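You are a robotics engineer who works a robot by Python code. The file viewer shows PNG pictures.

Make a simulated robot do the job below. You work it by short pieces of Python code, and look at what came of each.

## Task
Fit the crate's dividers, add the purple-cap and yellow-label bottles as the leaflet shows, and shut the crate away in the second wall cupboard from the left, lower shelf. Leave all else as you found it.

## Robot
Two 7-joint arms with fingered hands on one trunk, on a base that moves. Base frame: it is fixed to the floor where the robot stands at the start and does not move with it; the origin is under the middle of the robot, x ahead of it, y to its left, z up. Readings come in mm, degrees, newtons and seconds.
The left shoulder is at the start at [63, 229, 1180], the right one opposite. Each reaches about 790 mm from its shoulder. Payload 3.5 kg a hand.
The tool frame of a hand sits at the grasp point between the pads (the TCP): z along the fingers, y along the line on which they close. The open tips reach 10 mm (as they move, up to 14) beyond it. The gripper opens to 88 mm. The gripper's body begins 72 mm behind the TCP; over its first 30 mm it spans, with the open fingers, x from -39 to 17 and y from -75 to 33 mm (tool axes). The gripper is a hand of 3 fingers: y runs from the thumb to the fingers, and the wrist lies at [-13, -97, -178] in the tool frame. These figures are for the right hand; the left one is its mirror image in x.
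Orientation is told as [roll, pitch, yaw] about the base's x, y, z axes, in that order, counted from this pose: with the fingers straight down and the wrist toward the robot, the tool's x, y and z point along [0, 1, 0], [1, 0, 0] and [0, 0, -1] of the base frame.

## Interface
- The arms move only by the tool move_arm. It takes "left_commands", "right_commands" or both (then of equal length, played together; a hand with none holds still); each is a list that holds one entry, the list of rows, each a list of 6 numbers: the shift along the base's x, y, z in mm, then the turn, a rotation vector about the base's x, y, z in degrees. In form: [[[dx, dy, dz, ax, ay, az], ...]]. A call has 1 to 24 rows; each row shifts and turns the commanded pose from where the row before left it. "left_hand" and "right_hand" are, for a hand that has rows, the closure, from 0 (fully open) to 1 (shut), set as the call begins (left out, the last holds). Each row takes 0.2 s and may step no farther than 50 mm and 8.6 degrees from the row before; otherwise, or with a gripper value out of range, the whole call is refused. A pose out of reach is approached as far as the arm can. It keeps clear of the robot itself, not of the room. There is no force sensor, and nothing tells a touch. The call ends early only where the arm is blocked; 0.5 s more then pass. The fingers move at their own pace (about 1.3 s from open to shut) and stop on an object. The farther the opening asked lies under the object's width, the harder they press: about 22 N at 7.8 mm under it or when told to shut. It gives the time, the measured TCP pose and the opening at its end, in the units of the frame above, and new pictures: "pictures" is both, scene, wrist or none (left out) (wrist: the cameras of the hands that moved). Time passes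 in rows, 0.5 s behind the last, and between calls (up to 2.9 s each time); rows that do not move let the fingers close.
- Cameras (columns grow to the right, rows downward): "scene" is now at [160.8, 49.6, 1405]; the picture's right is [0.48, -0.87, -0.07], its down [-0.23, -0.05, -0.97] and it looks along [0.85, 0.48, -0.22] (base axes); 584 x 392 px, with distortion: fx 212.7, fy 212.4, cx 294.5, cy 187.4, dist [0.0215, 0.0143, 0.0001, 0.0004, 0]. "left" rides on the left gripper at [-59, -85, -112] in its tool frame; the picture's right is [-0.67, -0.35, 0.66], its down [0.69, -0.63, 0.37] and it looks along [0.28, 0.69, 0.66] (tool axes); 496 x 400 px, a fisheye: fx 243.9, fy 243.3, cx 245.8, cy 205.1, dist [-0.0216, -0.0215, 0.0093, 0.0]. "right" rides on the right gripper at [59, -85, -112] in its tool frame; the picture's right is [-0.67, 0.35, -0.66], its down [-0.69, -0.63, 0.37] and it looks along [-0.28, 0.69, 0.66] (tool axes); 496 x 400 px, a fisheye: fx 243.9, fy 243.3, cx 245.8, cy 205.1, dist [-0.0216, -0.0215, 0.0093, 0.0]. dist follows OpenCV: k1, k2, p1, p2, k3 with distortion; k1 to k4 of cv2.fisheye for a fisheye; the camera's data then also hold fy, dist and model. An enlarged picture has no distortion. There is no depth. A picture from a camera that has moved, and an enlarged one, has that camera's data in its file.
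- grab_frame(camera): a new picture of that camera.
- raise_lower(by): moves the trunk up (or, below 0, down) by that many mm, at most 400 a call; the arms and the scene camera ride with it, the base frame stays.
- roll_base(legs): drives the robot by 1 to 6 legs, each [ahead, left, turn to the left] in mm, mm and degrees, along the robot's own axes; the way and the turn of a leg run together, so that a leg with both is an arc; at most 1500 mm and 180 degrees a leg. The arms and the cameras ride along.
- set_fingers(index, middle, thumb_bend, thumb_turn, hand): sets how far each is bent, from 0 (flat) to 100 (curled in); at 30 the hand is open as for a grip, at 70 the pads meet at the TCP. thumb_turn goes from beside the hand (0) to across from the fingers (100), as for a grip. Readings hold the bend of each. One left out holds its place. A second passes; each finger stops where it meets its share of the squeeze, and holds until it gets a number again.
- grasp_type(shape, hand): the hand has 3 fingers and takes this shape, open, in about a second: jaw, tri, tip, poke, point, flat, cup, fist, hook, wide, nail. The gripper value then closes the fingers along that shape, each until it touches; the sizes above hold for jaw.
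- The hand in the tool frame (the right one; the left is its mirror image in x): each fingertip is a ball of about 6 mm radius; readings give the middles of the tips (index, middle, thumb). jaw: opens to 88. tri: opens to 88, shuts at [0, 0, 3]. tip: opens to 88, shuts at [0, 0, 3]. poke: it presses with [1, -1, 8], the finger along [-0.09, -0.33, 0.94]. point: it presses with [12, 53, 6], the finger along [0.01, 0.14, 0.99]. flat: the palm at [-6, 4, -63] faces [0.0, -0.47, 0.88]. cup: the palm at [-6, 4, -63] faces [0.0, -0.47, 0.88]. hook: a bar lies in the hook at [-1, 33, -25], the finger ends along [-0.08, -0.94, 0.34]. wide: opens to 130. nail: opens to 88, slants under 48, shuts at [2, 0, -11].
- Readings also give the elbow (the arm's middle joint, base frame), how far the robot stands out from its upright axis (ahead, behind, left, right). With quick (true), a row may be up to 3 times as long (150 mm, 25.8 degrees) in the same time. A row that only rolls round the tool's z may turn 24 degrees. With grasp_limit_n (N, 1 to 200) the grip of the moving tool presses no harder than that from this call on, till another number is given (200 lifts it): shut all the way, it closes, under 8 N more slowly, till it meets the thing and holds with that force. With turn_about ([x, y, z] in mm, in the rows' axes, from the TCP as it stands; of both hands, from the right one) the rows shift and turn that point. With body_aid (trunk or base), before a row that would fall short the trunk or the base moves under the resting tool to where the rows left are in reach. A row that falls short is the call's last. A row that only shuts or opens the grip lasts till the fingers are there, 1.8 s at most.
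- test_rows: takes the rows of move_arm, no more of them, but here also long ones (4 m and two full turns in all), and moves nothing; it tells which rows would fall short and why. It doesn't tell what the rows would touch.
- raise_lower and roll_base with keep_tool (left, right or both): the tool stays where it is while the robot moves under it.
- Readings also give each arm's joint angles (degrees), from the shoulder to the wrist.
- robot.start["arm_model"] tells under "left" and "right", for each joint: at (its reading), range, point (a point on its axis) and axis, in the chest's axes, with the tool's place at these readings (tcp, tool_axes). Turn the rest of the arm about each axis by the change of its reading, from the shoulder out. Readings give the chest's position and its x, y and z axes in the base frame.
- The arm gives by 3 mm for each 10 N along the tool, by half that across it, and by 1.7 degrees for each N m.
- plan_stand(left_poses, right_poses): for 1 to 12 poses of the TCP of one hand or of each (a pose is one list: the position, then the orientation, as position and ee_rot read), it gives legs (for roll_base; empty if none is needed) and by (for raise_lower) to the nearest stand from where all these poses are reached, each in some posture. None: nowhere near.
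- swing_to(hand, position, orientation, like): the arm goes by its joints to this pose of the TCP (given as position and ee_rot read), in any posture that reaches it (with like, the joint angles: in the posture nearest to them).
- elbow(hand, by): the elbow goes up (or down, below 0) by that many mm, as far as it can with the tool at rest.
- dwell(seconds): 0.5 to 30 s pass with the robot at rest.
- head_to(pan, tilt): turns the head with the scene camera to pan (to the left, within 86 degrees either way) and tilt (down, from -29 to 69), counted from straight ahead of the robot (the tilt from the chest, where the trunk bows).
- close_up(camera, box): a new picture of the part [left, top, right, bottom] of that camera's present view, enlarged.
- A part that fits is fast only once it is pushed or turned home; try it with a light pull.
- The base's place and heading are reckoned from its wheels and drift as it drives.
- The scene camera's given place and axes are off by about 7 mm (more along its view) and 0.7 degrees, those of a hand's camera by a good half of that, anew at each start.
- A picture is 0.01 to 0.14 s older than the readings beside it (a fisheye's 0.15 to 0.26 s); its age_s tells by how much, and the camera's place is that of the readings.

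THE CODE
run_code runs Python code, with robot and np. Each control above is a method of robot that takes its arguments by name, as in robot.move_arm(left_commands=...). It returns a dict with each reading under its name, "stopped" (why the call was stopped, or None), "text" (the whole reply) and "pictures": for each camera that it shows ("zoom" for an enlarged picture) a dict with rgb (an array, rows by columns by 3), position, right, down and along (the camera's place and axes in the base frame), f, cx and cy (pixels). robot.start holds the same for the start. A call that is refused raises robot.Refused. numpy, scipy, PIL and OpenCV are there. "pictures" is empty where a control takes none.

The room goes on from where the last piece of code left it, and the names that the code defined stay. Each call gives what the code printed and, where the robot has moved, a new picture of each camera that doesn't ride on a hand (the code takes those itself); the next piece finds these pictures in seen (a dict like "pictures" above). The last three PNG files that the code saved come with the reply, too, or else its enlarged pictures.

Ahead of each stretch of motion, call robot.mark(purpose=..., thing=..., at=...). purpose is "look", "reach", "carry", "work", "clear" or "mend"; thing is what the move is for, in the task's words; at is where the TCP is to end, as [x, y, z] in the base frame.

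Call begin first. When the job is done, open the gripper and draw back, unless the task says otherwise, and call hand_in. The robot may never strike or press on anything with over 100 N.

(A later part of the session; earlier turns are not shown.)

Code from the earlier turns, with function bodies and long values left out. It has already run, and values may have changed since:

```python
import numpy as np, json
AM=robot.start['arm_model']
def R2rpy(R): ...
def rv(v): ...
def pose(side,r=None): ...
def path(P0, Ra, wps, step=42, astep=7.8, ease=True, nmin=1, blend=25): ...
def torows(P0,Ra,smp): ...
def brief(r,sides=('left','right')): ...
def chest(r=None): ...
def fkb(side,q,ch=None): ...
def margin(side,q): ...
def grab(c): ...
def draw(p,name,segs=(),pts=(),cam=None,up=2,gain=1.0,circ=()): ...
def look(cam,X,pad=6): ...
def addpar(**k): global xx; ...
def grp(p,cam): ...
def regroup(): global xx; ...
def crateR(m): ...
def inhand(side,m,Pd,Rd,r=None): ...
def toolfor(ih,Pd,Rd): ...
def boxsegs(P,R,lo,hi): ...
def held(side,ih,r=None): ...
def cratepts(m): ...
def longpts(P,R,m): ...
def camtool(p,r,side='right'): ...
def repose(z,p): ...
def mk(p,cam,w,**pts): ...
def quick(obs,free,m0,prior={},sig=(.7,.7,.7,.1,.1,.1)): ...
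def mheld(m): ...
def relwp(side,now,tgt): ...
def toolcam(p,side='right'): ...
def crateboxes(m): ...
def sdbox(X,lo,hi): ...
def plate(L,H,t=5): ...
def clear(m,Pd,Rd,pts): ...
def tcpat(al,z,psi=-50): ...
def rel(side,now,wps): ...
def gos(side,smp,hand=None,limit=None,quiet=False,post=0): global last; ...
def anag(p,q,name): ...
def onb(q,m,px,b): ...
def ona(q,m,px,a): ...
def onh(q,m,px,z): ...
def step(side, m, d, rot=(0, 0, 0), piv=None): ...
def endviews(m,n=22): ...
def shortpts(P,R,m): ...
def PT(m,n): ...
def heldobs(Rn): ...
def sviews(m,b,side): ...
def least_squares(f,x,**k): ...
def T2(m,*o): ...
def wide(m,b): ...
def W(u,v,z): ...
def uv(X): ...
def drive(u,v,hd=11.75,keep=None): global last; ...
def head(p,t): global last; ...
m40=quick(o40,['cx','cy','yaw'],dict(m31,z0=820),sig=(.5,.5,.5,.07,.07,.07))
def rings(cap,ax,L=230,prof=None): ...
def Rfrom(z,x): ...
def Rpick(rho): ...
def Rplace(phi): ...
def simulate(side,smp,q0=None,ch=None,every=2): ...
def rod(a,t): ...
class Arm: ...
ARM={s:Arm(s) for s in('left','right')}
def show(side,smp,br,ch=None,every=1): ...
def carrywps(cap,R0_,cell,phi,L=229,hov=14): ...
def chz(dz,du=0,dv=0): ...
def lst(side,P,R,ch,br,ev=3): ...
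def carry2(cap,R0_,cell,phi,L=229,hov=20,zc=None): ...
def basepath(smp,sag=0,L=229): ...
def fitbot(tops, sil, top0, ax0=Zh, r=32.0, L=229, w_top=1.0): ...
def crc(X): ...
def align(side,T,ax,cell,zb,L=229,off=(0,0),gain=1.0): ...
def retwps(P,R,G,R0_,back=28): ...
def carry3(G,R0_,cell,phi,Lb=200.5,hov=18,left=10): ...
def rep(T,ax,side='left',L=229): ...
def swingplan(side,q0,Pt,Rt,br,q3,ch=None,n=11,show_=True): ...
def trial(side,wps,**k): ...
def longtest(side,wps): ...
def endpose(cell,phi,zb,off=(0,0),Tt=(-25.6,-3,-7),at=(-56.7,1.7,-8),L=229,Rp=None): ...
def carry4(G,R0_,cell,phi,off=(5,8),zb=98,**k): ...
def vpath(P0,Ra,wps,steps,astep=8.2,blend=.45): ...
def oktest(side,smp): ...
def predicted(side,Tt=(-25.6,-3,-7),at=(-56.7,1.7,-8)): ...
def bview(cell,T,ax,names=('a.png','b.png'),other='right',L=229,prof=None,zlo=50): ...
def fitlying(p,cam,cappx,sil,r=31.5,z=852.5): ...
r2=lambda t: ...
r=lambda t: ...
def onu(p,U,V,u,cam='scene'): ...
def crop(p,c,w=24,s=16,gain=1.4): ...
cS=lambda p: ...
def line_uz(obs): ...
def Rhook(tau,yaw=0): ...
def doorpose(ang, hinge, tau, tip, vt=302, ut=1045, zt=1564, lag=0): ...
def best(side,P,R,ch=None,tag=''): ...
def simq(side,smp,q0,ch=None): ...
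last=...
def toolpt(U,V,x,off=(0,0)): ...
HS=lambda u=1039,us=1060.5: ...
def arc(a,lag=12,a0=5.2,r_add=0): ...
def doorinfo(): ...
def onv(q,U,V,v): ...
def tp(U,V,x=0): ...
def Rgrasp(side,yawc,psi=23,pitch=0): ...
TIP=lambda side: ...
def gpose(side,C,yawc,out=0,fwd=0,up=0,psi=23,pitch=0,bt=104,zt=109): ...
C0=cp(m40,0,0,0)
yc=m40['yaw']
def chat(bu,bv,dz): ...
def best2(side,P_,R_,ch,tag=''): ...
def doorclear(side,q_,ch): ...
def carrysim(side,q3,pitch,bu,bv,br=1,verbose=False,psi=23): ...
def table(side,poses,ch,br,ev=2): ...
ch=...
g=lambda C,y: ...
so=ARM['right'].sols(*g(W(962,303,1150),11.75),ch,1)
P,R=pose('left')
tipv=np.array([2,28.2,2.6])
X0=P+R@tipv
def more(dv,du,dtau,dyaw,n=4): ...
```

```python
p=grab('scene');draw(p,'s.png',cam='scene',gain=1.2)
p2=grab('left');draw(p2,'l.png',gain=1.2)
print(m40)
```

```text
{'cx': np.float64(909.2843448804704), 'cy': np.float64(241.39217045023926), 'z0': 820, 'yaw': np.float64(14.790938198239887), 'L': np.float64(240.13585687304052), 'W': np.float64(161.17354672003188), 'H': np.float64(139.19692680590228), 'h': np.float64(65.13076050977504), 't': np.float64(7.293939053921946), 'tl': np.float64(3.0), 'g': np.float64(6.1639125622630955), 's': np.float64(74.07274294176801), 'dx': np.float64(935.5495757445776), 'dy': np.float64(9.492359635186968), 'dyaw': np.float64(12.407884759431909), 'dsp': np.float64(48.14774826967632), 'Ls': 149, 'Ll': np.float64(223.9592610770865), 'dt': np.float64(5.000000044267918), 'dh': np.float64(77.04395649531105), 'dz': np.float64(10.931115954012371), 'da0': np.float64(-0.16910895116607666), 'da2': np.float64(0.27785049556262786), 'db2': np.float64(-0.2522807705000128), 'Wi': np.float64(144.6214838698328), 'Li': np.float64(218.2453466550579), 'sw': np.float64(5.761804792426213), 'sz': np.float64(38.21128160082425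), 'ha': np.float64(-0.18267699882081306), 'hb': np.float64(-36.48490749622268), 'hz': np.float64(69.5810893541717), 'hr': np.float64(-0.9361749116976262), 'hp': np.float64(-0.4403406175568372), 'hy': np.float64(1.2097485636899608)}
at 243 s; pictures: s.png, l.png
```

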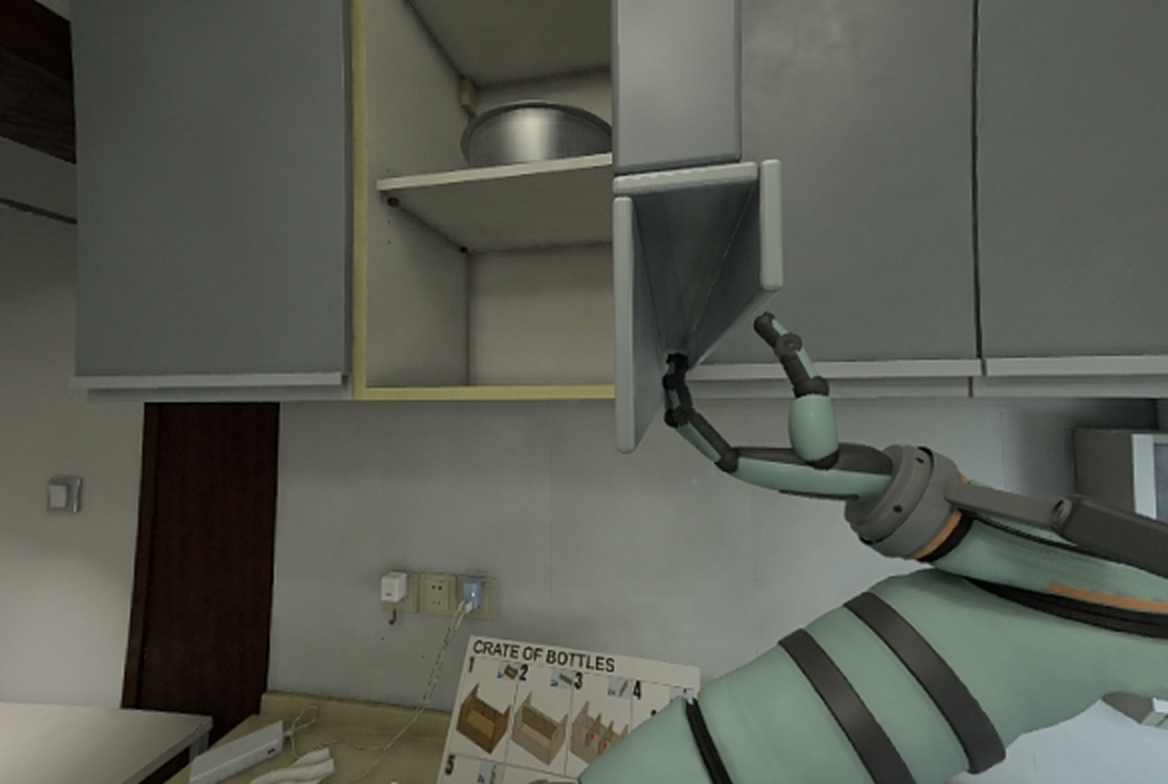

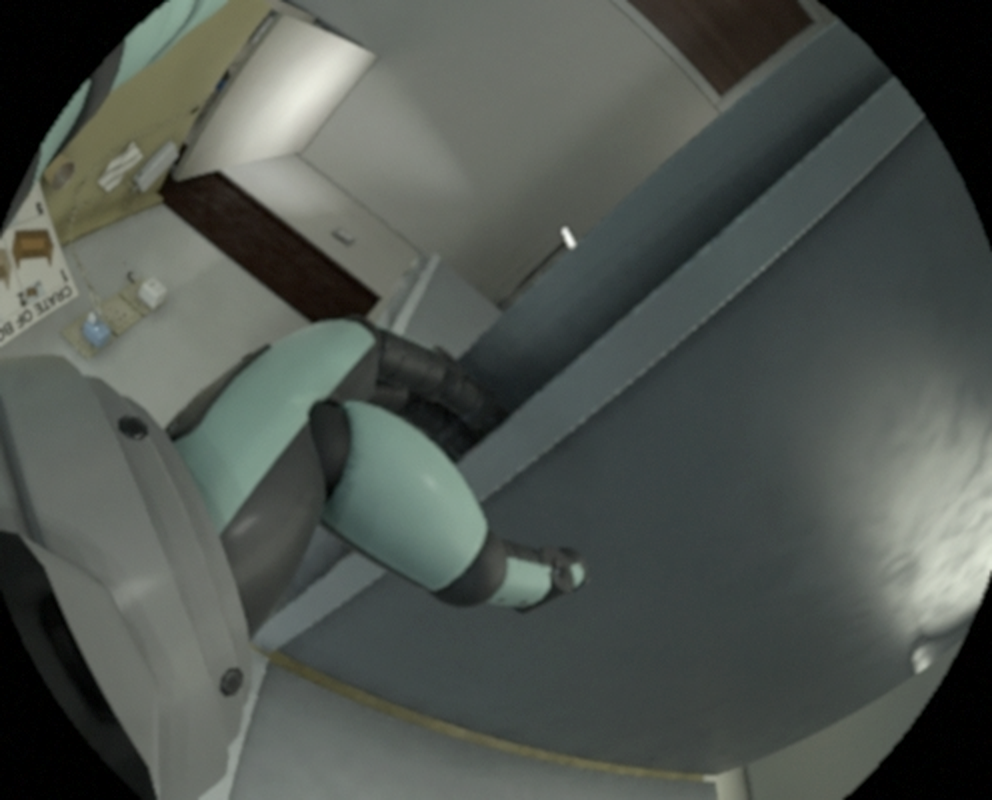

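```python
P_,R=pose('left');X0=P_+R@tipv
print(tipv,uv(X0))
M4=more(-42,4,-10,5)
print([uv(p_+r_@tipv).round(1) for p_,r_ in M4])
robot.mark(purpose='work',thing='door of the second wall cupboard',at=[float(x) for x in M4[-1][0]])
if oktest('left',M4):
    gos('left',M4[:2],post=1);doorinfo()
    t_=last['left_fingertips'];Pm=pose('left')[0]
    print('err',(Pm-M4[1][0]).round(1))
```

```text
[ 2.  28.2  2.6] [ 805.4   70.2 1562.9]
[array([ 806.4,   59.7, 1562.9]), array([ 807.4,   49.2, 1562.9]), array([ 808.4,   38.7, 1562.9]), array([ 809.4,   28.2, 1562.9])]
4 every row is in reach
t 243.6 stopped: None
  left [780.4, 185.8, 1569.2] [180.0, 17.7, 96.6] gap 44.2 q [106.6, -6.0, -41.8, 48.3, -11.7, -162.5, -84.8] elb [656.2, 266.3, 1321.4]
  chest [369.4, 126.8, 1257.5] base [380.8, 130.0, 12.0]
  tips [[-4.8, 27.9, 2.9], [8.7, 28.4, 3.3]] [50.0, 50.0, 50.0, 100.0]
   [array([ 799.6,   50.8, 1563.5]), array([ 813.1,   50.1, 1563.7])]
err [-1.1  1.   0.4]
at 244 s; pictures: scene
```

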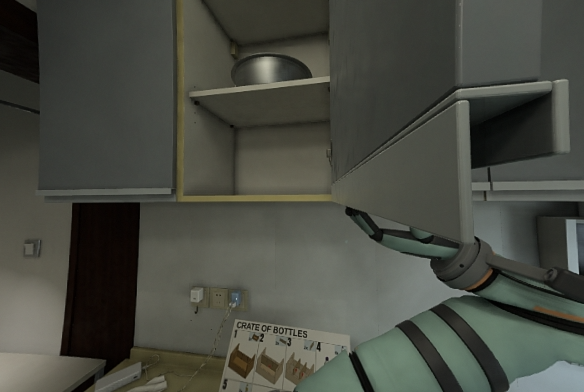

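```python
gos('left',M4[2:],post=1);doorinfo()
print('err',(pose('left')[0]-M4[-1][0]).round(1))
```

```text
t 244.5 stopped: None
  left [788.4, 165.3, 1565.5] [179.6, 13.1, 98.4] gap 46.2 q [109.8, -7.2, -46.0, 41.2, -11.5, -159.4, -85.1] elb [652.5, 256.4, 1322.6]
  chest [370.0, 127.1, 1250.7] base [380.8, 130.0, 12.0]
  tips [[-5.1, 29.0, 3.2], [7.9, 30.9, 3.9]] [49.0, 47.0, 50.0, 100.0]
   [array([ 802.1,   30.5, 1562. ]), array([ 815.2,   31.8, 1562.3])]
err [-0.6  0.9 -0.9]
at 244 s; pictures: scene
```

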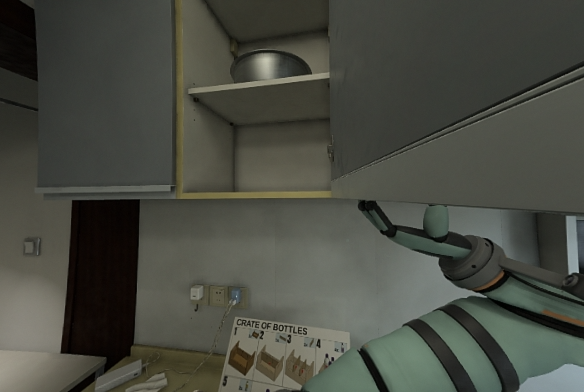

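```python
print(AM['left']['range']);print(AM['right']['range'])
qL=np.array(last['left_joint angles']);qR=np.array(last['right_joint angles'])
for side in ('left','right'):
    for br in (1,-1):
        so=ARM[side].sols(*gpose(side,C0,yc,out=30,up=0),chest(),br)
        print(side,br,len(so))
        for r_ in so[::max(1,len(so)//8)]: print('   ',r_[0].round(0),[np.round(x,0) for x in r_[1:]])
```

```text
[[-66.0, 170.0], [-23.0, 147.0], [-147.0, 147.0], [2.0, 144.0], [-164.0, 164.0], [-164.0, 164.0], [-172.0, 172.0]]
[[-66.0, 170.0], [-23.0, 147.0], [-147.0, 147.0], [2.0, 144.0], [-164.0, 164.0], [-164.0, 164.0], [-172.0, 172.0]]
left 1 26
    [  81.   18. -144.   91.  128.  124.   27.] [np.float64(3.0), array([ 661.,  435., 1183.])]
    [  70.   29. -126.   92.  115.  116.   15.] [np.float64(21.0), array([ 628.,  497., 1151.])]
    [  58.   36. -108.   92.  108.  105.    8.] [np.float64(39.0), array([ 584.,  533., 1113.])]
    [ 45.  38. -90.  92. 103.  92.   4.] [np.float64(52.0), array([ 537.,  546., 1073.])]
    [ 32.  36. -72.  92.  99.  77.   1.] [np.float64(52.0), array([ 488.,  539., 1033.])]
    [ 19.  29. -54.  92.  95.  61.  -1.] [np.float64(52.0), array([440., 510., 994.])]
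    [  8.  18. -36.  91.  90.  41.  -2.] [np.float64(41.0), array([398., 454., 963.])]
    [  1.   2. -18.  91.  80.  19.   1.] [np.float64(25.0), array([374., 373., 949.])]
    [ -2. -17.   0.  91. -50.   6. 121.] [np.float64(6.0), array([379., 287., 960.])]
left -1 26
    [  81.   18. -144.   91.   35. -124.  -66.] [np.float64(3.0), array([ 661.,  435., 1183.])]
    [  70.   29. -126.   92.   13. -116.  -87.] [np.float64(21.0), array([ 628.,  497., 1151.])]
    [  58.   36. -108.   92.   -6. -105. -106.] [np.float64(39.0), array([ 584.,  533., 1113.])]
    [  45.   38.  -90.   92.  -23.  -92. -121.] [np.float64(51.0), array([ 537.,  546., 1073.])]
    [  32.   36.  -72.   92.  -37.  -77. -135.] [np.float64(37.0), array([ 488.,  539., 1033.])]
    [  19.   29.  -54.   92.  -52.  -61. -148.] [np.float64(24.0), array([440., 510., 994.])]
    [   8.   18.  -36.   91.  -68.  -41. -161.] [np.float64(11.0), array([398., 454., 963.])]
    [   1.    2.  -18.   91.  -90.  -19. -169.] [np.float64(3.0), array([374., 373., 949.])]
    [ -2. -17.   0.  91. 133.  -6. -56.] [np.float64(6.0), array([379., 287., 960.])]
right 1 27
    [  81.   21. -144.   89.  125.  116.   32.] [np.float64(3.0), array([ 764.,  -57., 1184.])]
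    [  71.   32. -126.   90.  114.  106.   22.] [np.float64(21.0), array([ 755., -122., 1155.])]
    [  59.   38. -108.   90.  108.   94.   16.] [np.float64(39.0), array([ 730., -169., 1118.])]
    [ 46.  40. -90.  90. 103.  82.  12.] [np.float64(54.0), array([ 695., -198., 1080.])]
    [ 33.  38. -72.  90. 100.  68.   9.] [np.float64(54.0), array([ 651., -211., 1040.])]
    [ 21.  32. -54.  90.  97.  52.   6.] [np.float64(54.0), array([ 600., -204., 1002.])]
    [ 11.  21. -36.  89.  92.  34.   4.] [np.float64(44.0), array([ 544., -173.,  968.])]
    [  4.   6. -18.  89.  83.  13.   6.] [np.float64(29.0), array([ 493., -113.,  949.])]
    [  1. -12.   0.  89. -83.   9. 156.] [np.float64(11.0), array([463., -37., 954.])]
right -1 27
    [  81.   21. -144.   89.   22. -116.  -71.] [np.float64(3.0), array([ 764.,  -57., 1184.])]
    [  71.   32. -126.   90.    2. -106.  -91.] [np.float64(21.0), array([ 755., -122., 1155.])]
    [  59.   38. -108.   90.  -15.  -94. -107.] [np.float64(39.0), array([ 730., -169., 1118.])]
    [  46.   40.  -90.   90.  -30.  -82. -122.] [np.float64(50.0), array([ 695., -198., 1080.])]
    [  33.   38.  -72.   90.  -43.  -68. -134.] [np.float64(38.0), array([ 651., -211., 1040.])]
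    [  21.   32.  -54.   90.  -56.  -52. -147.] [np.float64(25.0), array([ 600., -204., 1002.])]
    [  11.   21.  -36.   89.  -71.  -34. -159.] [np.float64(13.0), array([ 544., -173.,  968.])]
    [   4.    6.  -18.   89.  -90.  -13. -167.] [np.float64(5.0), array([ 493., -113.,  949.])]
    [  1. -12.   0.  89. 102.  -9. -19.] [np.float64(11.0), array([463., -37., 954.])]
at 244 s; pictures: none, as the robot has not moved
```

```python
P_,R_=pose('left')
un=[(P_+W(0,3,-3),R_),(P_+W(0,3,-55),R_),(P_+W(-25,30,-120),R_)]
smp=vpath(P_,R_,un,[20,25,45])
Q,E=simq('left',smp,qL,chest());print(Q[-1].round(0),E.max())
for br,q3 in ((1,-50),(-1,-66)):
    swingplan('left',Q[-1],*gpose('left',C0,yc,out=60,up=70,fwd=-20),br,q3)
swingplan('right',qR,*gpose('right',C0,yc,out=60,up=70,fwd=-20),1,-45)
print(uv(C0))
```

```text
[  82.   -6.  -45.   69.  -38. -158.  -96.] 0.020180201374586808
to [ 15.  38. -48. 111. 106.  62. -15.]
[[ 781.   31. 1446.  787. -104. 1294.  711.  156. 1199.]
 [ 903.   59. 1389.  808.  -69. 1263.  716.  187. 1170.]
 [ 992.   60. 1291.  822.  -32. 1229.  713.  219. 1141.]
 [1029.   38. 1180.  829.    4. 1192.  705.  251. 1113.]
 [1016.    4. 1086.  829.   41. 1155.  691.  283. 1086.]
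 [ 971.  -29. 1032.  821.   77. 1119.  671.  315. 1062.]
 [ 920.  -45. 1022.  806.  111. 1084.  646.  345. 1042.]
 [ 888.  -30. 1041.  785.  144. 1052.  616.  375. 1026.]
 [ 883.   19. 1060.  759.  175. 1024.  584.  403. 1016.]
 [ 893.   99. 1049.  727.  204. 1000.  549.  429. 1010.]
 [ 891.  193.  994.  691.  229.  981.  513.  453. 1011.]]
to [  29.   47.  -66.  112.  -30.  -79. -145.]
[[ 781.   31. 1446.  787. -104. 1294.  711.  156. 1199.]
 [ 825.   58. 1421.  806.  -70. 1265.  718.  189. 1177.]
 [ 864.   83. 1391.  820.  -36. 1232.  720.  222. 1155.]
 [ 897.  105. 1355.  826.   -1. 1197.  716.  257. 1133.]
 [ 924.  124. 1314.  826.   34. 1161.  707.  291. 1113.]
 [ 943.  140. 1268.  819.   69. 1124.  693.  326. 1095.]
 [ 954.  154. 1218.  805.  104. 1089.  675.  359. 1079.]
 [ 955.  166. 1163.  785.  137. 1057.  652.  392. 1068.]
 [ 945.  177. 1106.  759.  169. 1027.  626.  422. 1060.]
 [ 924.  186. 1049.  727.  200. 1002.  598.  451. 1057.]
 [ 891.  194.  994.  691.  229.  981.  569.  478. 1059.]]
to [ 18.  41. -48. 108. 110.  53.  -9.]
[[ 760. -281. 1263.  667. -310. 1441.  430. -463. 1385.]
 [ 736. -206. 1236.  700. -315. 1403.  463. -473. 1361.]
 [ 718. -147. 1247.  728. -315. 1359.  493. -478. 1331.]
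 [ 719. -114. 1277.  750. -311. 1311.  517. -480. 1296.]
 [ 745. -106. 1304.  765. -303. 1260.  537. -477. 1257.]
 [ 789. -115. 1310.  774. -290. 1207.  550. -469. 1217.]
 [ 839. -130. 1285.  775. -271. 1155.  557. -458. 1175.]
 [ 882. -140. 1233.  768. -248. 1104.  557. -442. 1133.]
 [ 910. -139. 1160.  755. -220. 1057.  552. -421. 1093.]
 [ 918. -125. 1078.  736. -188. 1016.  542. -396. 1056.]
 [ 906.  -95.  994.  711. -152.  981.  526. -368. 1023.]]
[939.4  51.2 820. ]
at 244 s; pictures: none, as the robot has not moved
```

```python
for br in (-1,1):
    for q3 in (-90,-66,-45,-25):
        for bu,bv in ((440,400),(440,330)):
            carrysim('left',q3,0,bu,bv,br=br)
```

```text
left q3 -90 pitch 0 (440, 400) e 1.0 m 0 dq 27.0 door 354 qend [ 139.   26. -126.   53.   74.  -35. -171.] elb [ 701.  589. 1616.]
left q3 -90 pitch 0 (440, 330) e 0.3 m 0 dq 16.0 door 354 qend [ 137.   39. -121.   63.   63.  -35. -170.] elb [ 698.  584. 1622.]
left q3 -66 pitch 0 (440, 400) e 1.0 m 0 dq 27.0 door 354 qend [ 139.   26. -126.   53.   74.  -35. -171.] elb [ 701.  589. 1616.]
left q3 -66 pitch 0 (440, 330) e 0.3 m 0 dq 18.0 door 354 qend [ 137.   39. -121.   63.   63.  -35. -170.] elb [ 698.  584. 1622.]
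left q3 -45 pitch 0 (440, 400) e 1.0 m 0 dq 27.0 door 354 qend [ 139.   26. -126.   53.   74.  -35. -171.] elb [ 701.  589. 1616.]
left q3 -45 pitch 0 (440, 330) e 0.3 m 0 dq 18.0 door 354 qend [ 137.   39. -121.   63.   63.  -35. -170.] elb [ 698.  584. 1622.]
left q3 -25 pitch 0 (440, 400) e 1.0 m 0 dq 27.0 door 354 qend [ 139.   26. -126.   53.   74.  -35. -171.] elb [ 701.  589. 1616.]
left q3 -25 pitch 0 (440, 330) e 0.3 m 0 dq 20.0 door 354 qend [ 137.   39. -121.   63.   63.  -35. -170.] elb [ 698.  584. 1622.]
left q3 -90 pitch 0 (440, 400) e 0.0 m 12 dq 13.0 door 354 qend [ 99.   4.   0.  52. 151.  68. -85.] elb [ 774.  546. 1439.]
left q3 -90 pitch 0 (440, 330) e 0.0 m 4 dq 11.0 door 354 qend [ 93.  10.   2.  62. 157.  72. -93.] elb [ 785.  517. 1417.]
left q3 -66 pitch 0 (440, 400) e 0.0 m 15 dq 13.0 door 354 qend [ 99.   2.   5.  52. 148.  67. -87.] elb [ 772.  538. 1436.]
left q3 -66 pitch 0 (440, 330) e 0.0 m 9 dq 11.0 door 354 qend [ 93.   7.   7.  62. 154.  72. -97.] elb [ 783.  505. 1414.]
left q3 -45 pitch 0 (440, 400) e 0.0 m 16 dq 13.0 door 354 qend [ 99.   1.   7.  52. 147.  67. -88.] elb [ 771.  534. 1435.]
left q3 -45 pitch 0 (440, 330) e 0.0 m 11 dq 12.0 door 354 qend [ 93.   6.  10.  62. 152.  71. -99.] elb [ 781.  497. 1413.]
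left q3 -25 pitch 0 (440, 400) e 0.1 m 17 dq 16.0 door 354 qend [ 99.   1.   8.  52. 146.  67. -89.] elb [ 770.  532. 1435.]
left q3 -25 pitch 0 (440, 330) e 0.1 m 13 dq 16.0 door 354 qend [  93.    4.   13.   62.  150.   71. -100.] elb [ 780.  491. 1413.]
at 244 s; pictures: none, as the robot has not moved
```

```python
P_,R_=pose('left')
un=[(P_+W(0,3,-3),R_),(P_+W(0,3,-55),R_),(P_+W(-20,40,-100),R_)]
smp=vpath(P_,R_,un,[20,25,45])
Q,E=simq('left',smp,qL,chest());print(Q[-1].round(0),E.max())
for out,up,fwd in ((80,220,-10),(100,270,0)):
    swingplan('left',Q[-1],*gpose('left',C0,yc,out=out,up=up,fwd=fwd),1,-45,n=15)
```

```text
[  85.   -3.  -46.   70.  -35. -157.  -98.] 0.025082870926124247
to [ 33.  56. -48. 132. 129.  81. -31.]
[[ 786.   41. 1466.  792.  -94. 1314.  719.  165. 1214.]
 [ 878.   64. 1442.  805.  -65. 1303.  726.  191. 1201.]
 [ 955.   67. 1395.  815.  -36. 1290.  730.  218. 1186.]
 [1006.   54. 1335.  822.   -7. 1275.  730.  244. 1172.]
 [1028.   29. 1273.  826.   21. 1260.  728.  272. 1159.]
 [1021.   -1. 1220.  826.   49. 1244.  723.  299. 1146.]
 [ 991.  -28. 1186.  823.   77. 1228.  715.  326. 1134.]
 [ 949.  -45. 1174.  816.  103. 1213.  705.  353. 1124.]
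 [ 907.  -47. 1183.  807.  129. 1197.  692.  379. 1115.]
 [ 876.  -32. 1205.  795.  153. 1183.  677.  404. 1108.]
 [ 862.    0. 1230.  780.  175. 1169.  660.  428. 1103.]
 [ 867.   46. 1244.  763.  197. 1157.  641.  451. 1101.]
 [ 883.  100. 1237.  744.  216. 1147.  622.  472. 1101.]
 [ 899.  158. 1203.  723.  234. 1138.  601.  492. 1103.]
 [ 899.  214. 1144.  700.  250. 1131.  581.  510. 1109.]]
to [ 41.  65. -48. 134. 140.  83. -28.]
[[ 786.   41. 1466.  792.  -94. 1314.  719.  165. 1214.]
 [ 879.   67. 1446.  806.  -63. 1308.  728.  193. 1204.]
 [ 957.   72. 1405.  818.  -31. 1299.  733.  222. 1194.]
 [1009.   61. 1351.  826.    0. 1290.  735.  252. 1184.]
 [1032.   38. 1294.  830.   32. 1279.  734.  282. 1175.]
 [1026.   10. 1247.  831.   62. 1268.  730.  311. 1166.]
 [ 996.  -15. 1217.  828.   92. 1256.  723.  341. 1159.]
 [ 953.  -30. 1208.  822.  120. 1244.  713.  370. 1153.]
 [ 911.  -30. 1219.  813.  147. 1233.  701.  398. 1149.]
 [ 879.  -14. 1244.  801.  172. 1222.  686.  424. 1146.]
 [ 865.   18. 1272.  787.  196. 1211.  670.  450. 1146.]
 [ 871.   64. 1289.  770.  217. 1202.  652.  473. 1148.]
 [ 888.  118. 1284.  752.  237. 1194.  633.  495. 1152.]
 [ 906.  176. 1252.  731.  255. 1187.  613.  515. 1159.]
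 [ 908.  235. 1194.  709.  270. 1181.  592.  533. 1168.]]
at 244 s; pictures: none, as the robot has not moved
```

```python
robot.mark(purpose='clear',thing='door of the second wall cupboard',at=[float(x) for x in un[-1][0]])
if oktest('left',smp): gos('left',smp)
p=grab('scene');draw(p,'s.png',cam='scene',gain=1.2)
```

```text
5 every row is in reach
t 246.0 stopped: None
  left [759.2, 201.5, 1468.1] [179.6, 12.5, 98.1] gap 43.8 q [87.0, -1.0, -49.3, 71.7, -24.6, -165.1, -92.7] elb [672.6, 320.6, 1226.7]
  chest [370.7, 128.2, 1251.3] base [380.8, 130.1, 12.0]
at 246 s; pictures: scene, s.png
```

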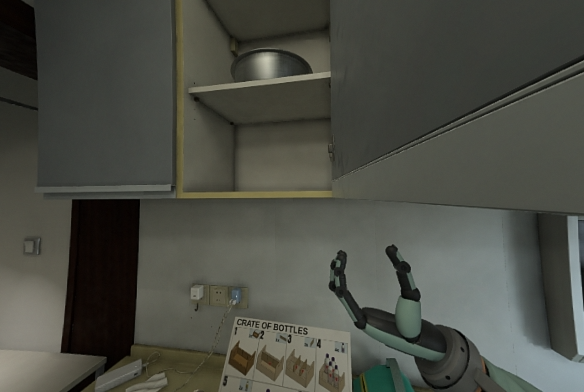

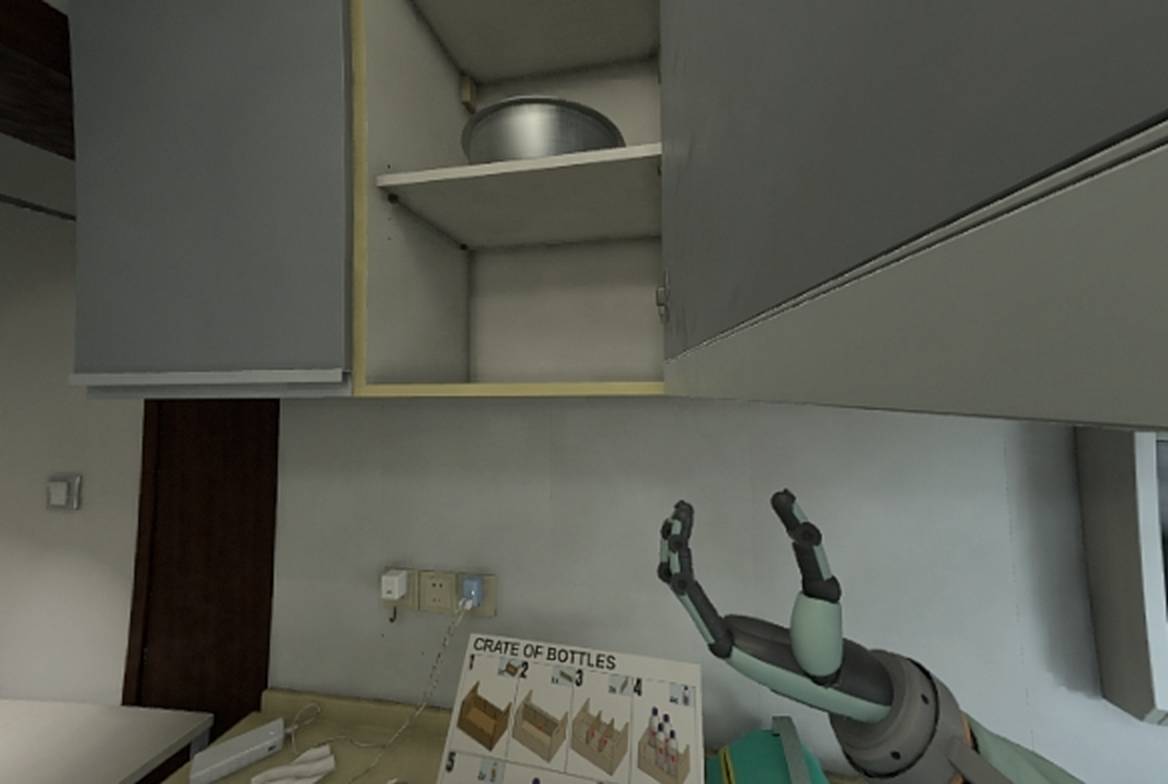

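```python
qL=np.array(last['left_joint angles'])
PtL,RtL=gpose('left',C0,yc,out=80,up=250,fwd=-10)
qh,pp=swingplan('left',qL,PtL,RtL,1,-45,n=13)
assert pp[:,2].min()>1175
robot.mark(purpose='reach',thing='crate',at=[float(x) for x in PtL])
last=robot.swing_to(hand='left',position=[float(x) for x in PtL],orientation=[float(x) for x in R2rpy(RtL)],like=[float(x) for x in qh]);brief(last)
head(12,38)
p=grab('scene');draw(p,'s.png',cam='scene',pts=cratepts(m40),gain=1.2)
```

```text
to [ 38.  58. -48. 134. 134.  86. -34.]
[[ 782.   42. 1469.  787.  -92. 1316.  725.  173. 1226.]
 [ 890.   68. 1437.  802.  -59. 1305.  732.  204. 1211.]
 [ 973.   66. 1376.  812.  -25. 1292.  736.  235. 1196.]
 [1017.   42. 1301.  818.    8. 1278.  736.  266. 1182.]
 [1018.    6. 1235.  820.   41. 1263.  732.  298. 1168.]
 [ 984.  -29. 1192.  817.   73. 1247.  724.  329. 1155.]
 [ 932.  -51. 1182.  811.  104. 1231.  713.  360. 1144.]
 [ 882.  -51. 1202.  800.  134. 1216.  699.  390. 1135.]
 [ 853.  -27. 1237.  786.  161. 1202.  682.  419. 1128.]
 [ 850.   19. 1268.  768.  187. 1189.  662.  446. 1124.]
 [ 870.   80. 1273.  748.  210. 1178.  641.  471. 1124.]
 [ 894.  147. 1242.  725.  231. 1168.  619.  495. 1126.]
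 [ 899.  214. 1174.  700.  250. 1161.  595.  516. 1132.]]
Traceback (most recent call last):
  File "code186", line 4, in <module>
    assert pp[:,2].min()>1175
           ^^^^^^^^^^^^^^^^^^
AssertionError
at 246 s; pictures: none, as the robot has not moved
```

```python
robot.mark(purpose='reach',thing='crate',at=[float(x) for x in PtL])
last=robot.swing_to(hand='left',position=[float(x) for x in PtL],orientation=[float(x) for x in R2rpy(RtL)],like=[float(x) for x in qh]);brief(last)
head(12,38)
p=grab('scene');draw(p,'s.png',cam='scene',pts=cratepts(m40),gain=1.2)
```

```text
t 250.8 stopped: None
  left [837.7, 393.2, 1174.9] [-90.1, 0.0, 63.1] gap 43.9 q [43.5, 61.5, -54.0, 135.3, 132.7, 89.5, -30.5] elb [489.1, 633.4, 1154.7]
  right [802.6, -119.6, 1261.5] [0.5, 0.5, 20.2] gap 37.0 q [57.4, 117.4, -28.1, 126.6, -93.6, 77.3, -170.3] elb [513.4, -360.1, 1388.9]
  chest [369.5, 129.8, 1249.5] base [380.8, 130.1, 12.0]
at 252 s; pictures: scene, s.png
```

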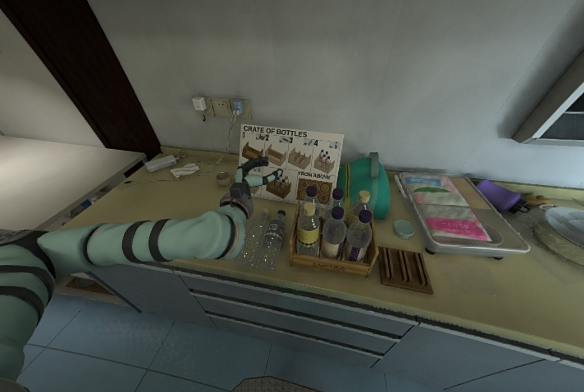

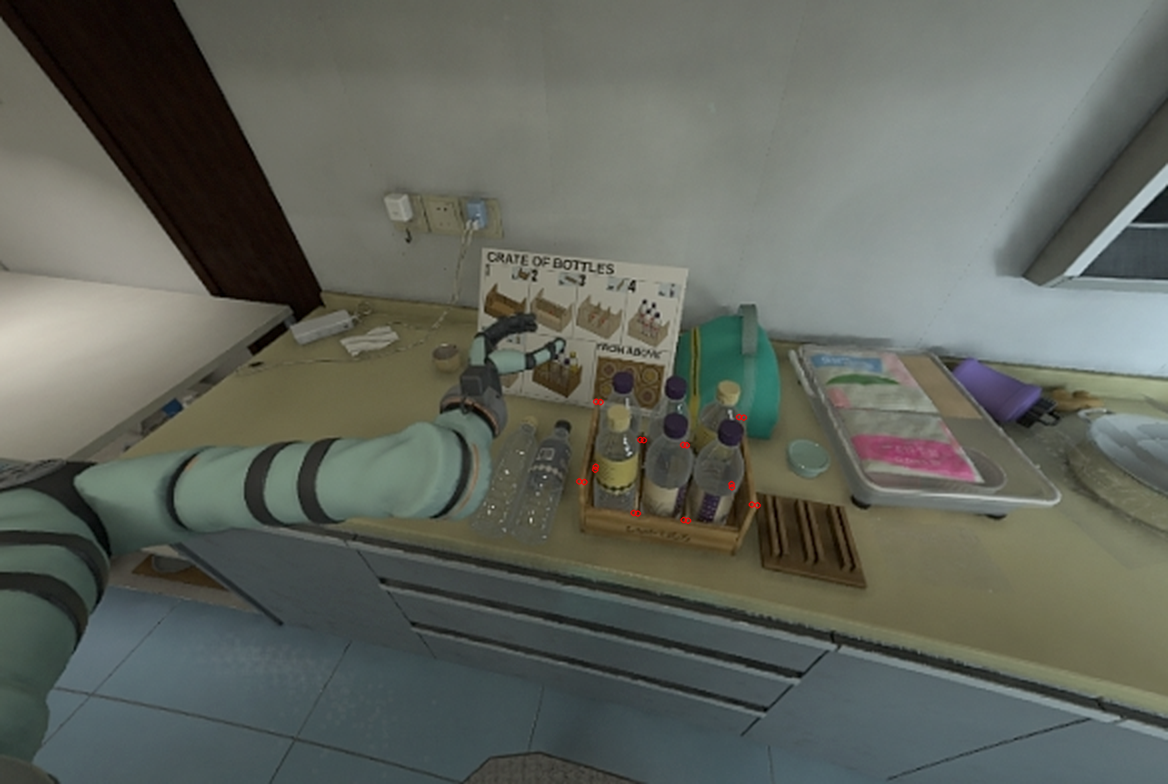

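```python
def cratesegs(C,yawc,pitch=0,roll=0):
    Rc=rv([0,0,yawc])@rv([0,pitch,0])@rv([roll,0,0]);f=lambda a,b,z:C+Rc@np.array([a,b,z],float);S=[]
    for b in (120,-120):
        S+=[(f(-80.6,b,0),f(-80.6,b,139.2)),(f(80.6,b,0),f(80.6,b,139.2)),(f(-80.6,b,139.2),f(80.6,b,139.2)),(f(-80.6,b,0),f(80.6,b,0)),
            (f(-42,b,97),f(42,b,97)),(f(-42,b,120),f(42,b,120)),(f(-42,b,97),f(-42,b,120)),(f(42,b,97),f(42,b,120))]
    S+=[(f(-80.6,120,0),f(-80.6,-120,0)),(f(-80.6,112.4,65.1),f(-80.6,-112.4,65.1))]
    return S
cs=cratesegs(C0,yc)
z=look('scene',np.array([s_ for sg in cs for s_ in sg]),pad=8);draw(z,'z.png',segs=cs,cam='scene',gain=1.3);draw(z,'z0.png',gain=1.3)
pl=grab('left');draw(pl,'l.png',segs=cs,cam='left',gain=1.2)
```

```text
at 252 s; pictures: z.png, z0.png, l.png
```

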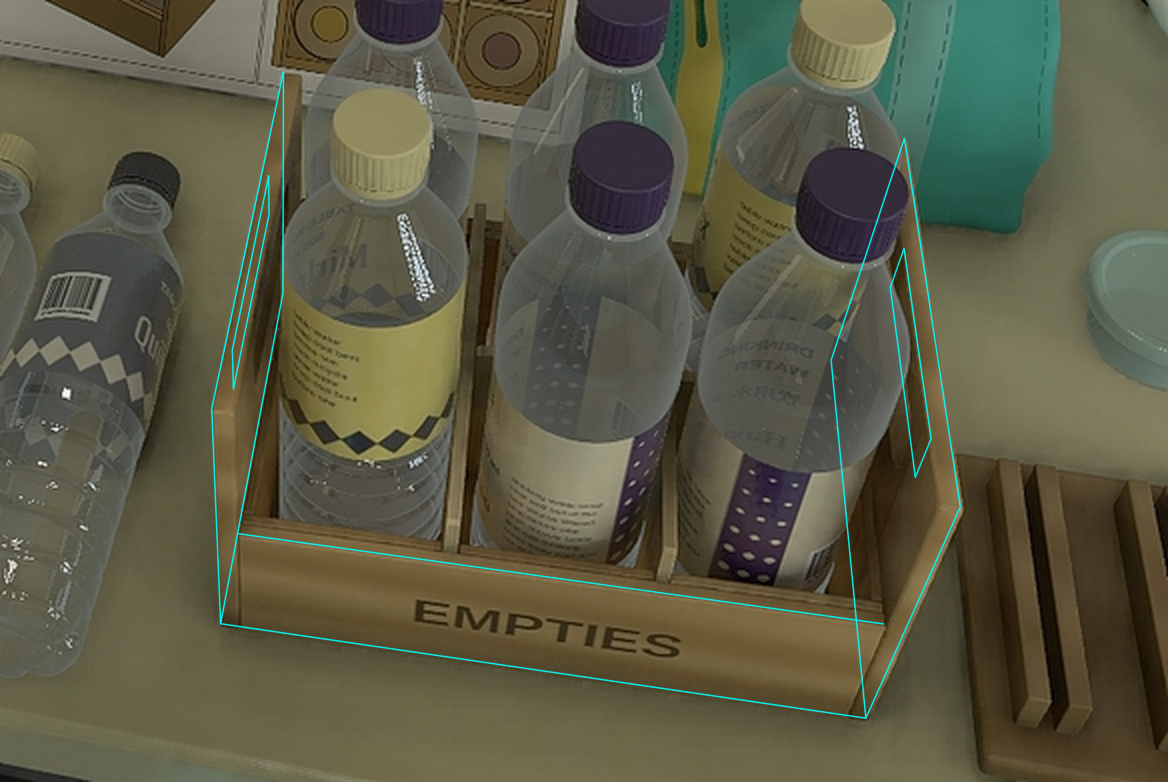

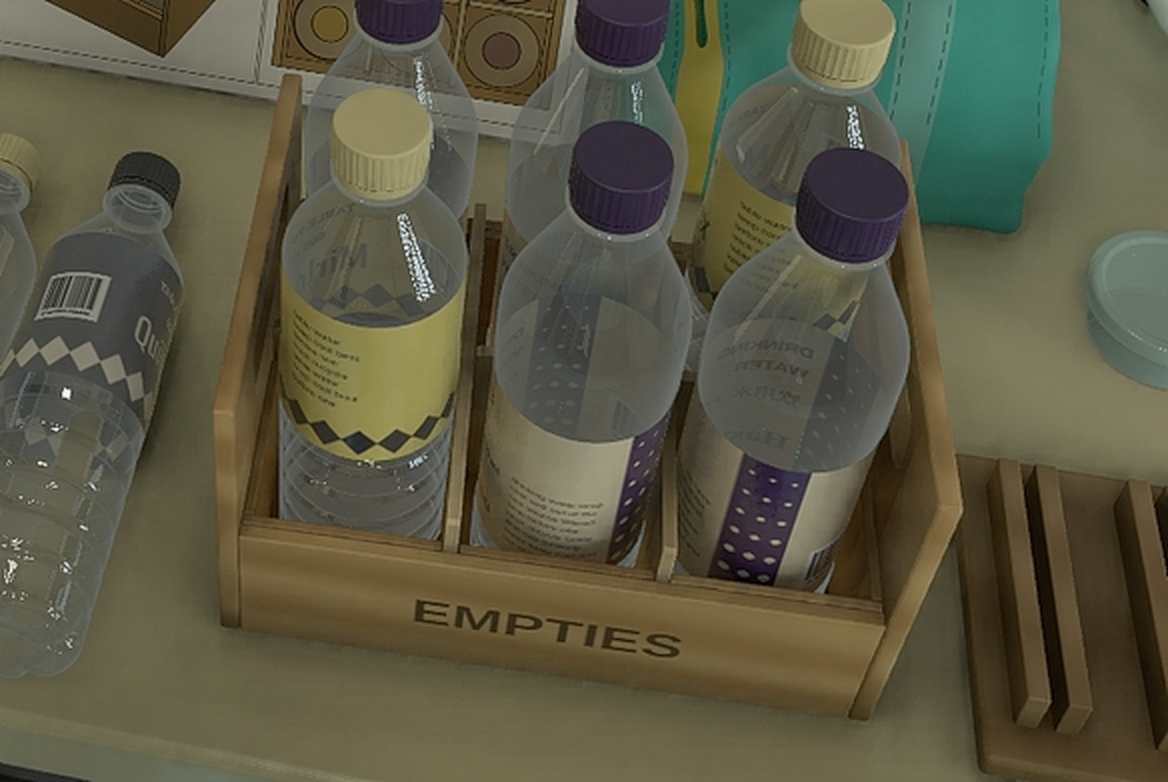

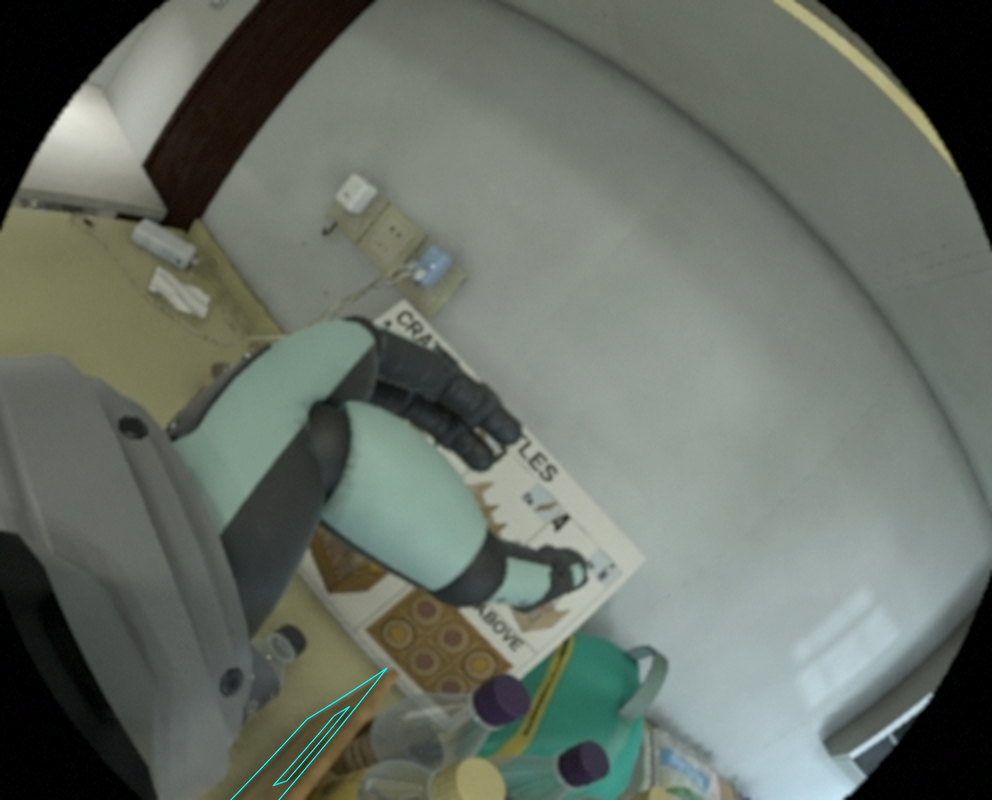

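```python
qR=np.array(last['right_joint angles'])
PtR,RtR=gpose('right',C0,yc,out=80,up=150,fwd=-5,psi=20)
qhR,pp=swingplan('right',qR,PtR,RtR,1,-36,n=13)
for q3 in (-60,-45,-25):
    for bu,bv in ((440,400),(440,350)):
        carrysim('right',q3,0,bu,bv,psi=20);carrysim('left',q3,0,bu,bv,psi=20)
```

```text
to [ 18.  46. -36. 118. 134.  46. -23.]
[[ 760. -280. 1263.  667. -309. 1442.  429. -460. 1386.]
 [ 735. -209. 1243.  690. -309. 1414.  455. -467. 1368.]
 [ 710. -151. 1254.  711. -307. 1384.  479. -473. 1347.]
 [ 698. -113. 1287.  728. -303. 1351.  500. -476. 1322.]
 [ 705.  -98. 1326.  742. -298. 1317.  518. -477. 1294.]
 [ 732. -103. 1358.  752. -290. 1283.  533. -475. 1264.]
 [ 774. -120. 1370.  759. -281. 1247.  544. -471. 1232.]
 [ 822. -140. 1357.  762. -269. 1212.  551. -464. 1200.]
 [ 867. -157. 1321.  762. -256. 1178.  554. -454. 1167.]
 [ 902. -164. 1267.  758. -240. 1145.  553. -442. 1134.]
 [ 923. -160. 1202.  751. -223. 1115.  549. -427. 1102.]
 [ 929. -143. 1136.  742. -203. 1086.  541. -409. 1072.]
 [ 921. -116. 1074.  730. -183. 1061.  530. -389. 1045.]]
right q3 -60 pitch 0 (440, 400) e 52.4 m 0 dq 66.0 door 0 qend [ 144.   48. -147.   66.  164.    6.   77.] elb [ 667.   96. 1637.]
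left q3 -60 pitch 0 (440, 400) e 0.0 m 12 dq 13.0 door 366 qend [ 99.   2.   7.  53. 151.  66. -91.] elb [ 772.  541. 1433.]
right q3 -60 pitch 0 (440, 350) e 0.2 m 0 dq 23.0 door 19 qend [  90.   10.   19.   67.  160.   74. -114.] elb [ 787.  153. 1402.]
left q3 -60 pitch 0 (440, 350) e 0.0 m 8 dq 11.0 door 366 qend [ 94.   5.   9.  60. 155.  70. -98.] elb [ 780.  516. 1417.]
right q3 -45 pitch 0 (440, 400) e 52.4 m 0 dq 68.0 door 0 qend [ 144.   48. -147.   66.  164.    6.   77.] elb [ 667.   96. 1637.]
left q3 -45 pitch 0 (440, 400) e 0.0 m 13 dq 13.0 door 366 qend [ 99.   1.   8.  53. 150.  66. -91.] elb [ 771.  538. 1433.]
right q3 -45 pitch 0 (440, 350) e 0.1 m 0 dq 16.0 door 19 qend [  90.   10.   19.   67.  160.   74. -114.] elb [ 787.  153. 1402.]
left q3 -45 pitch 0 (440, 350) e 0.0 m 9 dq 11.0 door 366 qend [ 95.   4.  11.  60. 154.  69. -99.] elb [ 779.  511. 1417.]
right q3 -25 pitch 0 (440, 400) e 52.4 m 0 dq 69.0 door 0 qend [ 144.   48. -147.   66.  164.    6.   77.] elb [ 667.   96. 1637.]
left q3 -25 pitch 0 (440, 400) e 0.1 m 13 dq 16.0 door 366 qend [ 99.   1.  10.  53. 150.  66. -92.] elb [ 770.  536. 1432.]
right q3 -25 pitch 0 (440, 350) e 0.1 m 0 dq 15.0 door 19 qend [  90.   10.   19.   67.  160.   74. -114.] elb [ 787.  153. 1402.]
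left q3 -25 pitch 0 (440, 350) e 0.1 m 11 dq 15.0 door 366 qend [  95.    3.   13.   60.  153.   69. -101.] elb [ 778.  507. 1416.]
at 252 s; pictures: none, as the robot has not moved
```

```python
def doorclear(side,q_,ch,ang=100):
    pts=fkb(side,q_,ch)[2];S_,E_,W_=[uv(pts[i]) for i in (1,3,5)];best_=1e9
    e=np.array([-np.sin(np.radians(ang)),np.cos(np.radians(ang))]);n=np.array([e[1],-e[0]])  # n: towards the inner face
    for A,B in ((S_,E_),(E_,W_)):
        for t in np.linspace(0,1,12):
            X=A+(B-A)*t;r_=X[:2]-[1040,69];s_=r_@e;o=r_@n
            d=np.array([max(s_-468,0,-18-s_),max(o-12,0,-13-o),max(1535-X[2],0)]);best_=min(best_,np.linalg.norm(d))
    return best_
def tab(side,poses,ch,br,psi=20,pitch=0):
    for C,y in poses:
        so=ARM[side].sols(*gpose(side,C,y,psi=psi,pitch=pitch,fwd=4),ch,br)
        d={int(round(r_[0][2])):r_ for r_ in so}
        print('%4d %4d %4d |'%tuple(uv(C)),' '.join(('%3d/%3d'%(d[k][1],min(999,doorclear(side,d[k][0],ch))) if k in d else '   -   ') for k in range(-108,49,12)))
poses=[(W(962,303,z_),11.75) for z_ in (1130,1210,1300,1400,1500,1570)]+[(W(u_,303,1570),11.75) for u_ in (1060,1160)]
print('q3            ',' '.join('%7d'%k for k in range(-108,49,12)))
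for bv in (303,380):
  for br in (1,-1):
    print('right br',br,'bv',bv);tab('right',poses,chat(440,bv,125),br)
```

```text
q3                -108     -96     -84     -72     -60     -48     -36     -24     -12       0      12      24      36      48
right br 1 bv 303
 962  303 1130 |  19/150  19/165  19/178  19/189  19/196  20/199  20/202  21/204   4/205    -       -       -       -       -   
 962  303 1210 |  12/104  12/133  12/154  12/170  12/184  12/195  13/198  14/201  13/203    -       -       -       -       -   
 962  303 1300 |   9/ 49   8/ 79   8/106   9/131   9/154   9/174  10/189  10/192  11/192   0/192    -       -       -       -   
 962  303 1400 |    -       -       -       -       -       -      2/ 98  10/120  14/134  14/135    -       -       -       -   
 962  303 1500 |   4/  0   2/  0   0/  0    -       -       -       -       -     12/ 78  24/110  14/128   0/128    -       -   
 962  303 1570 |  18/  0  16/  0  12/  0   9/  0   4/  0    -       -       -      6/ 41  22/ 83  24/122  11/128   1/128    -   
1060  303 1570 |  20/  0  17/  0  13/  0   9/  0   4/  0    -       -       -       -      7/ 74  17/101  18/111  10/111   4/111
1160  303 1570 |  35/  0  29/  0  23/  0  17/  0  11/  0   4/  5    -       -       -       -      3/ 85  11/ 94  17/ 94  17/ 94
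right br -1 bv 303
 962  303 1130 |  19/150  19/165  19/178  19/189  10/196    -      7/202  21/204  12/205    -       -       -       -       -   
 962  303 1210 |  12/104  12/133  12/154  12/170  12/184    -      3/198  14/201  14/203    -       -       -       -       -   
 962  303 1300 |   9/ 49   8/ 79   8/106   9/131   9/154   5/173    -     10/192  11/192   0/192    -       -       -       -   
 962  303 1400 |  12/  0  12/  6  12/ 24  12/ 42  12/ 59   8/ 78    -       -     14/134  14/135    -       -       -       -   
 962  303 1500 |  22/  0  18/  0  14/  0  11/  0   7/  0   2/  0    -       -      6/ 78  24/110  14/128   0/128    -       -   
 962  303 1570 |   8/  0   6/  0   3/  0   0/  0    -       -       -       -      6/ 41  18/ 83  24/122  11/128   1/128    -   
1060  303 1570 |   0/  0    -       -       -       -      4/  0  10/  0  16/ 18  25/ 47  35/ 74  28/101  18/111  10/111   4/111
1160  303 1570 |   1/  0   6/  0  10/  0  14/  0  19/  0  24/  5  29/ 18  35/ 34  42/ 51  40/ 68  33/ 85  27/ 94  22/ 94  17/ 94
right br 1 bv 380
 962  303 1130 |  16/147  16/165  16/181  16/196  16/211  17/226  17/236  18/239   4/240    -       -       -       -       -   
 962  303 1210 |   8/100   8/124   8/145   8/164   9/182   9/202  10/221  10/236   5/238    -       -       -       -       -   
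 962  303 1300 |   5/ 53   5/ 75   5/ 96   5/117   5/137   4/156   3/174   2/190   2/192   4/192   7/192    -       -       -   
 962  303 1400 |    -       -       -       -       -       -       -       -       -      4/135  11/135   7/135    -       -   
 962  303 1500 |   6/  0   6/  0   6/  0   5/  0   4/  0   2/  4    -       -       -      1/ 93  19/122  19/128   7/128    -   
 962  303 1570 |  20/  0  21/  0  19/  0  17/  0  14/  0  11/  0   5/  0    -       -      0/ 71  19/112  25/128  14/128   6/128
1060  303 1570 |  24/  0  22/  0  20/  0  17/  0  13/  0   9/  0   3/ 11    -       -       -      5/105  15/111  21/111  14/111
1160  303 1570 |  39/ 23  36/ 12  31/  4  26/  0  20/ 11  14/ 23   7/ 37    -       -       -       -      2/ 94   9/ 94  16/ 94
right br -1 bv 380
 962  303 1130 |  16/147  16/165  16/181  16/196  16/211   6/226    -     14/239  18/240  18/241    -       -       -       -   
 962  303 1210 |   8/100   8/124   8/145   8/164   9/182   7/202    -      8/236  11/238  11/239   2/238    -       -       -   
 962  303 1300 |   5/ 53   5/ 75   5/ 96   5/117   6/137   6/156    -       -      7/192   8/192   7/192    -       -       -   
 962  303 1400 |   9/  2   9/ 17   9/ 31   9/ 44   9/ 57   5/ 70    -       -      7/124  11/135  11/135   7/135   1/  0    -   
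 962  303 1500 |  10/  0   6/  0   3/  0   1/  0    -       -       -       -      5/ 61  16/ 93  21/122  19/128   7/128    -   
 962  303 1570 |    -       -       -       -       -       -      0/  0   3/  5   8/ 33  16/ 71  27/112  26/128  15/128   6/128
1060  303 1570 |    -       -      0/  0   4/  0   7/  0  11/  0  15/ 11  21/ 26  28/ 52  36/ 78  41/105  30/111  21/111  14/111
1160  303 1570 |  11/ 23  15/ 12  19/  4  23/  0  27/ 11  31/ 23  36/ 37  41/ 52  47/ 67  49/ 84  42/ 94  35/ 94  29/ 94  25/ 94
at 252 s; pictures: none, as the robot has not moved
```

```python
robot.mark(purpose='reach',thing='crate',at=[float(x) for x in PtR])
last=robot.swing_to(hand='right',position=[float(x) for x in PtR],orientation=[float(x) for x in R2rpy(RtR)],like=[float(x) for x in qhR]);brief(last)
for side in ('right','left'):
    last=robot.set_fingers(index=50,middle=16,thumb_bend=5,thumb_turn=0,hand=side)
    print(side,last['stopped'],last[side+'_bend'],last[side+'_fingertips'])
z=look('scene',np.array([pose('left')[0]+d for d in ([0,80,80],[-150,80,-80])]+[pose('right')[0]+d for d in ([0,-80,80],[-150,-80,-80])]+[C0]),pad=8);draw(z,'z.png',segs=cs,cam='scene',gain=1.3)
pl=grab('left');draw(pl,'l.png',segs=cs,cam='left',gain=1.2)
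pr=grab('right');draw(pr,'r.png',segs=cs,cam='right',gain=1.2)
```

```text
t 256.6 stopped: None
  left [837.7, 393.6, 1174.8] [-90.2, 0.1, 63.1] gap 43.9 q [43.4, 61.5, -54.0, 135.4, 132.6, 89.6, -30.5] elb [489.1, 633.4, 1154.7]
  right [924.5, 74.0, 1074.7] [90.0, 0.0, -30.3] gap 37.1 q [24.0, 53.1, -44.5, 119.0, 128.6, 52.6, -15.0] elb [620.5, -288.6, 1076.6]
  chest [370.7, 130.7, 1250.3] base [380.8, 130.1, 12.0]
right None [50.0, 36.0, 36.0, 92.0] [[5.0, 28.1, 3.0], [-9.2, 42.9, 4.0], [10.3, -51.3, 1.0]]
left None [50.0, 18.0, 3.0, 74.0] [[-5.0, 28.4, 3.2], [8.4, 67.8, -1.7], [-36.2, -64.1, -12.0]]
at 259 s; pictures: scene, z.png, l.png, r.png
```

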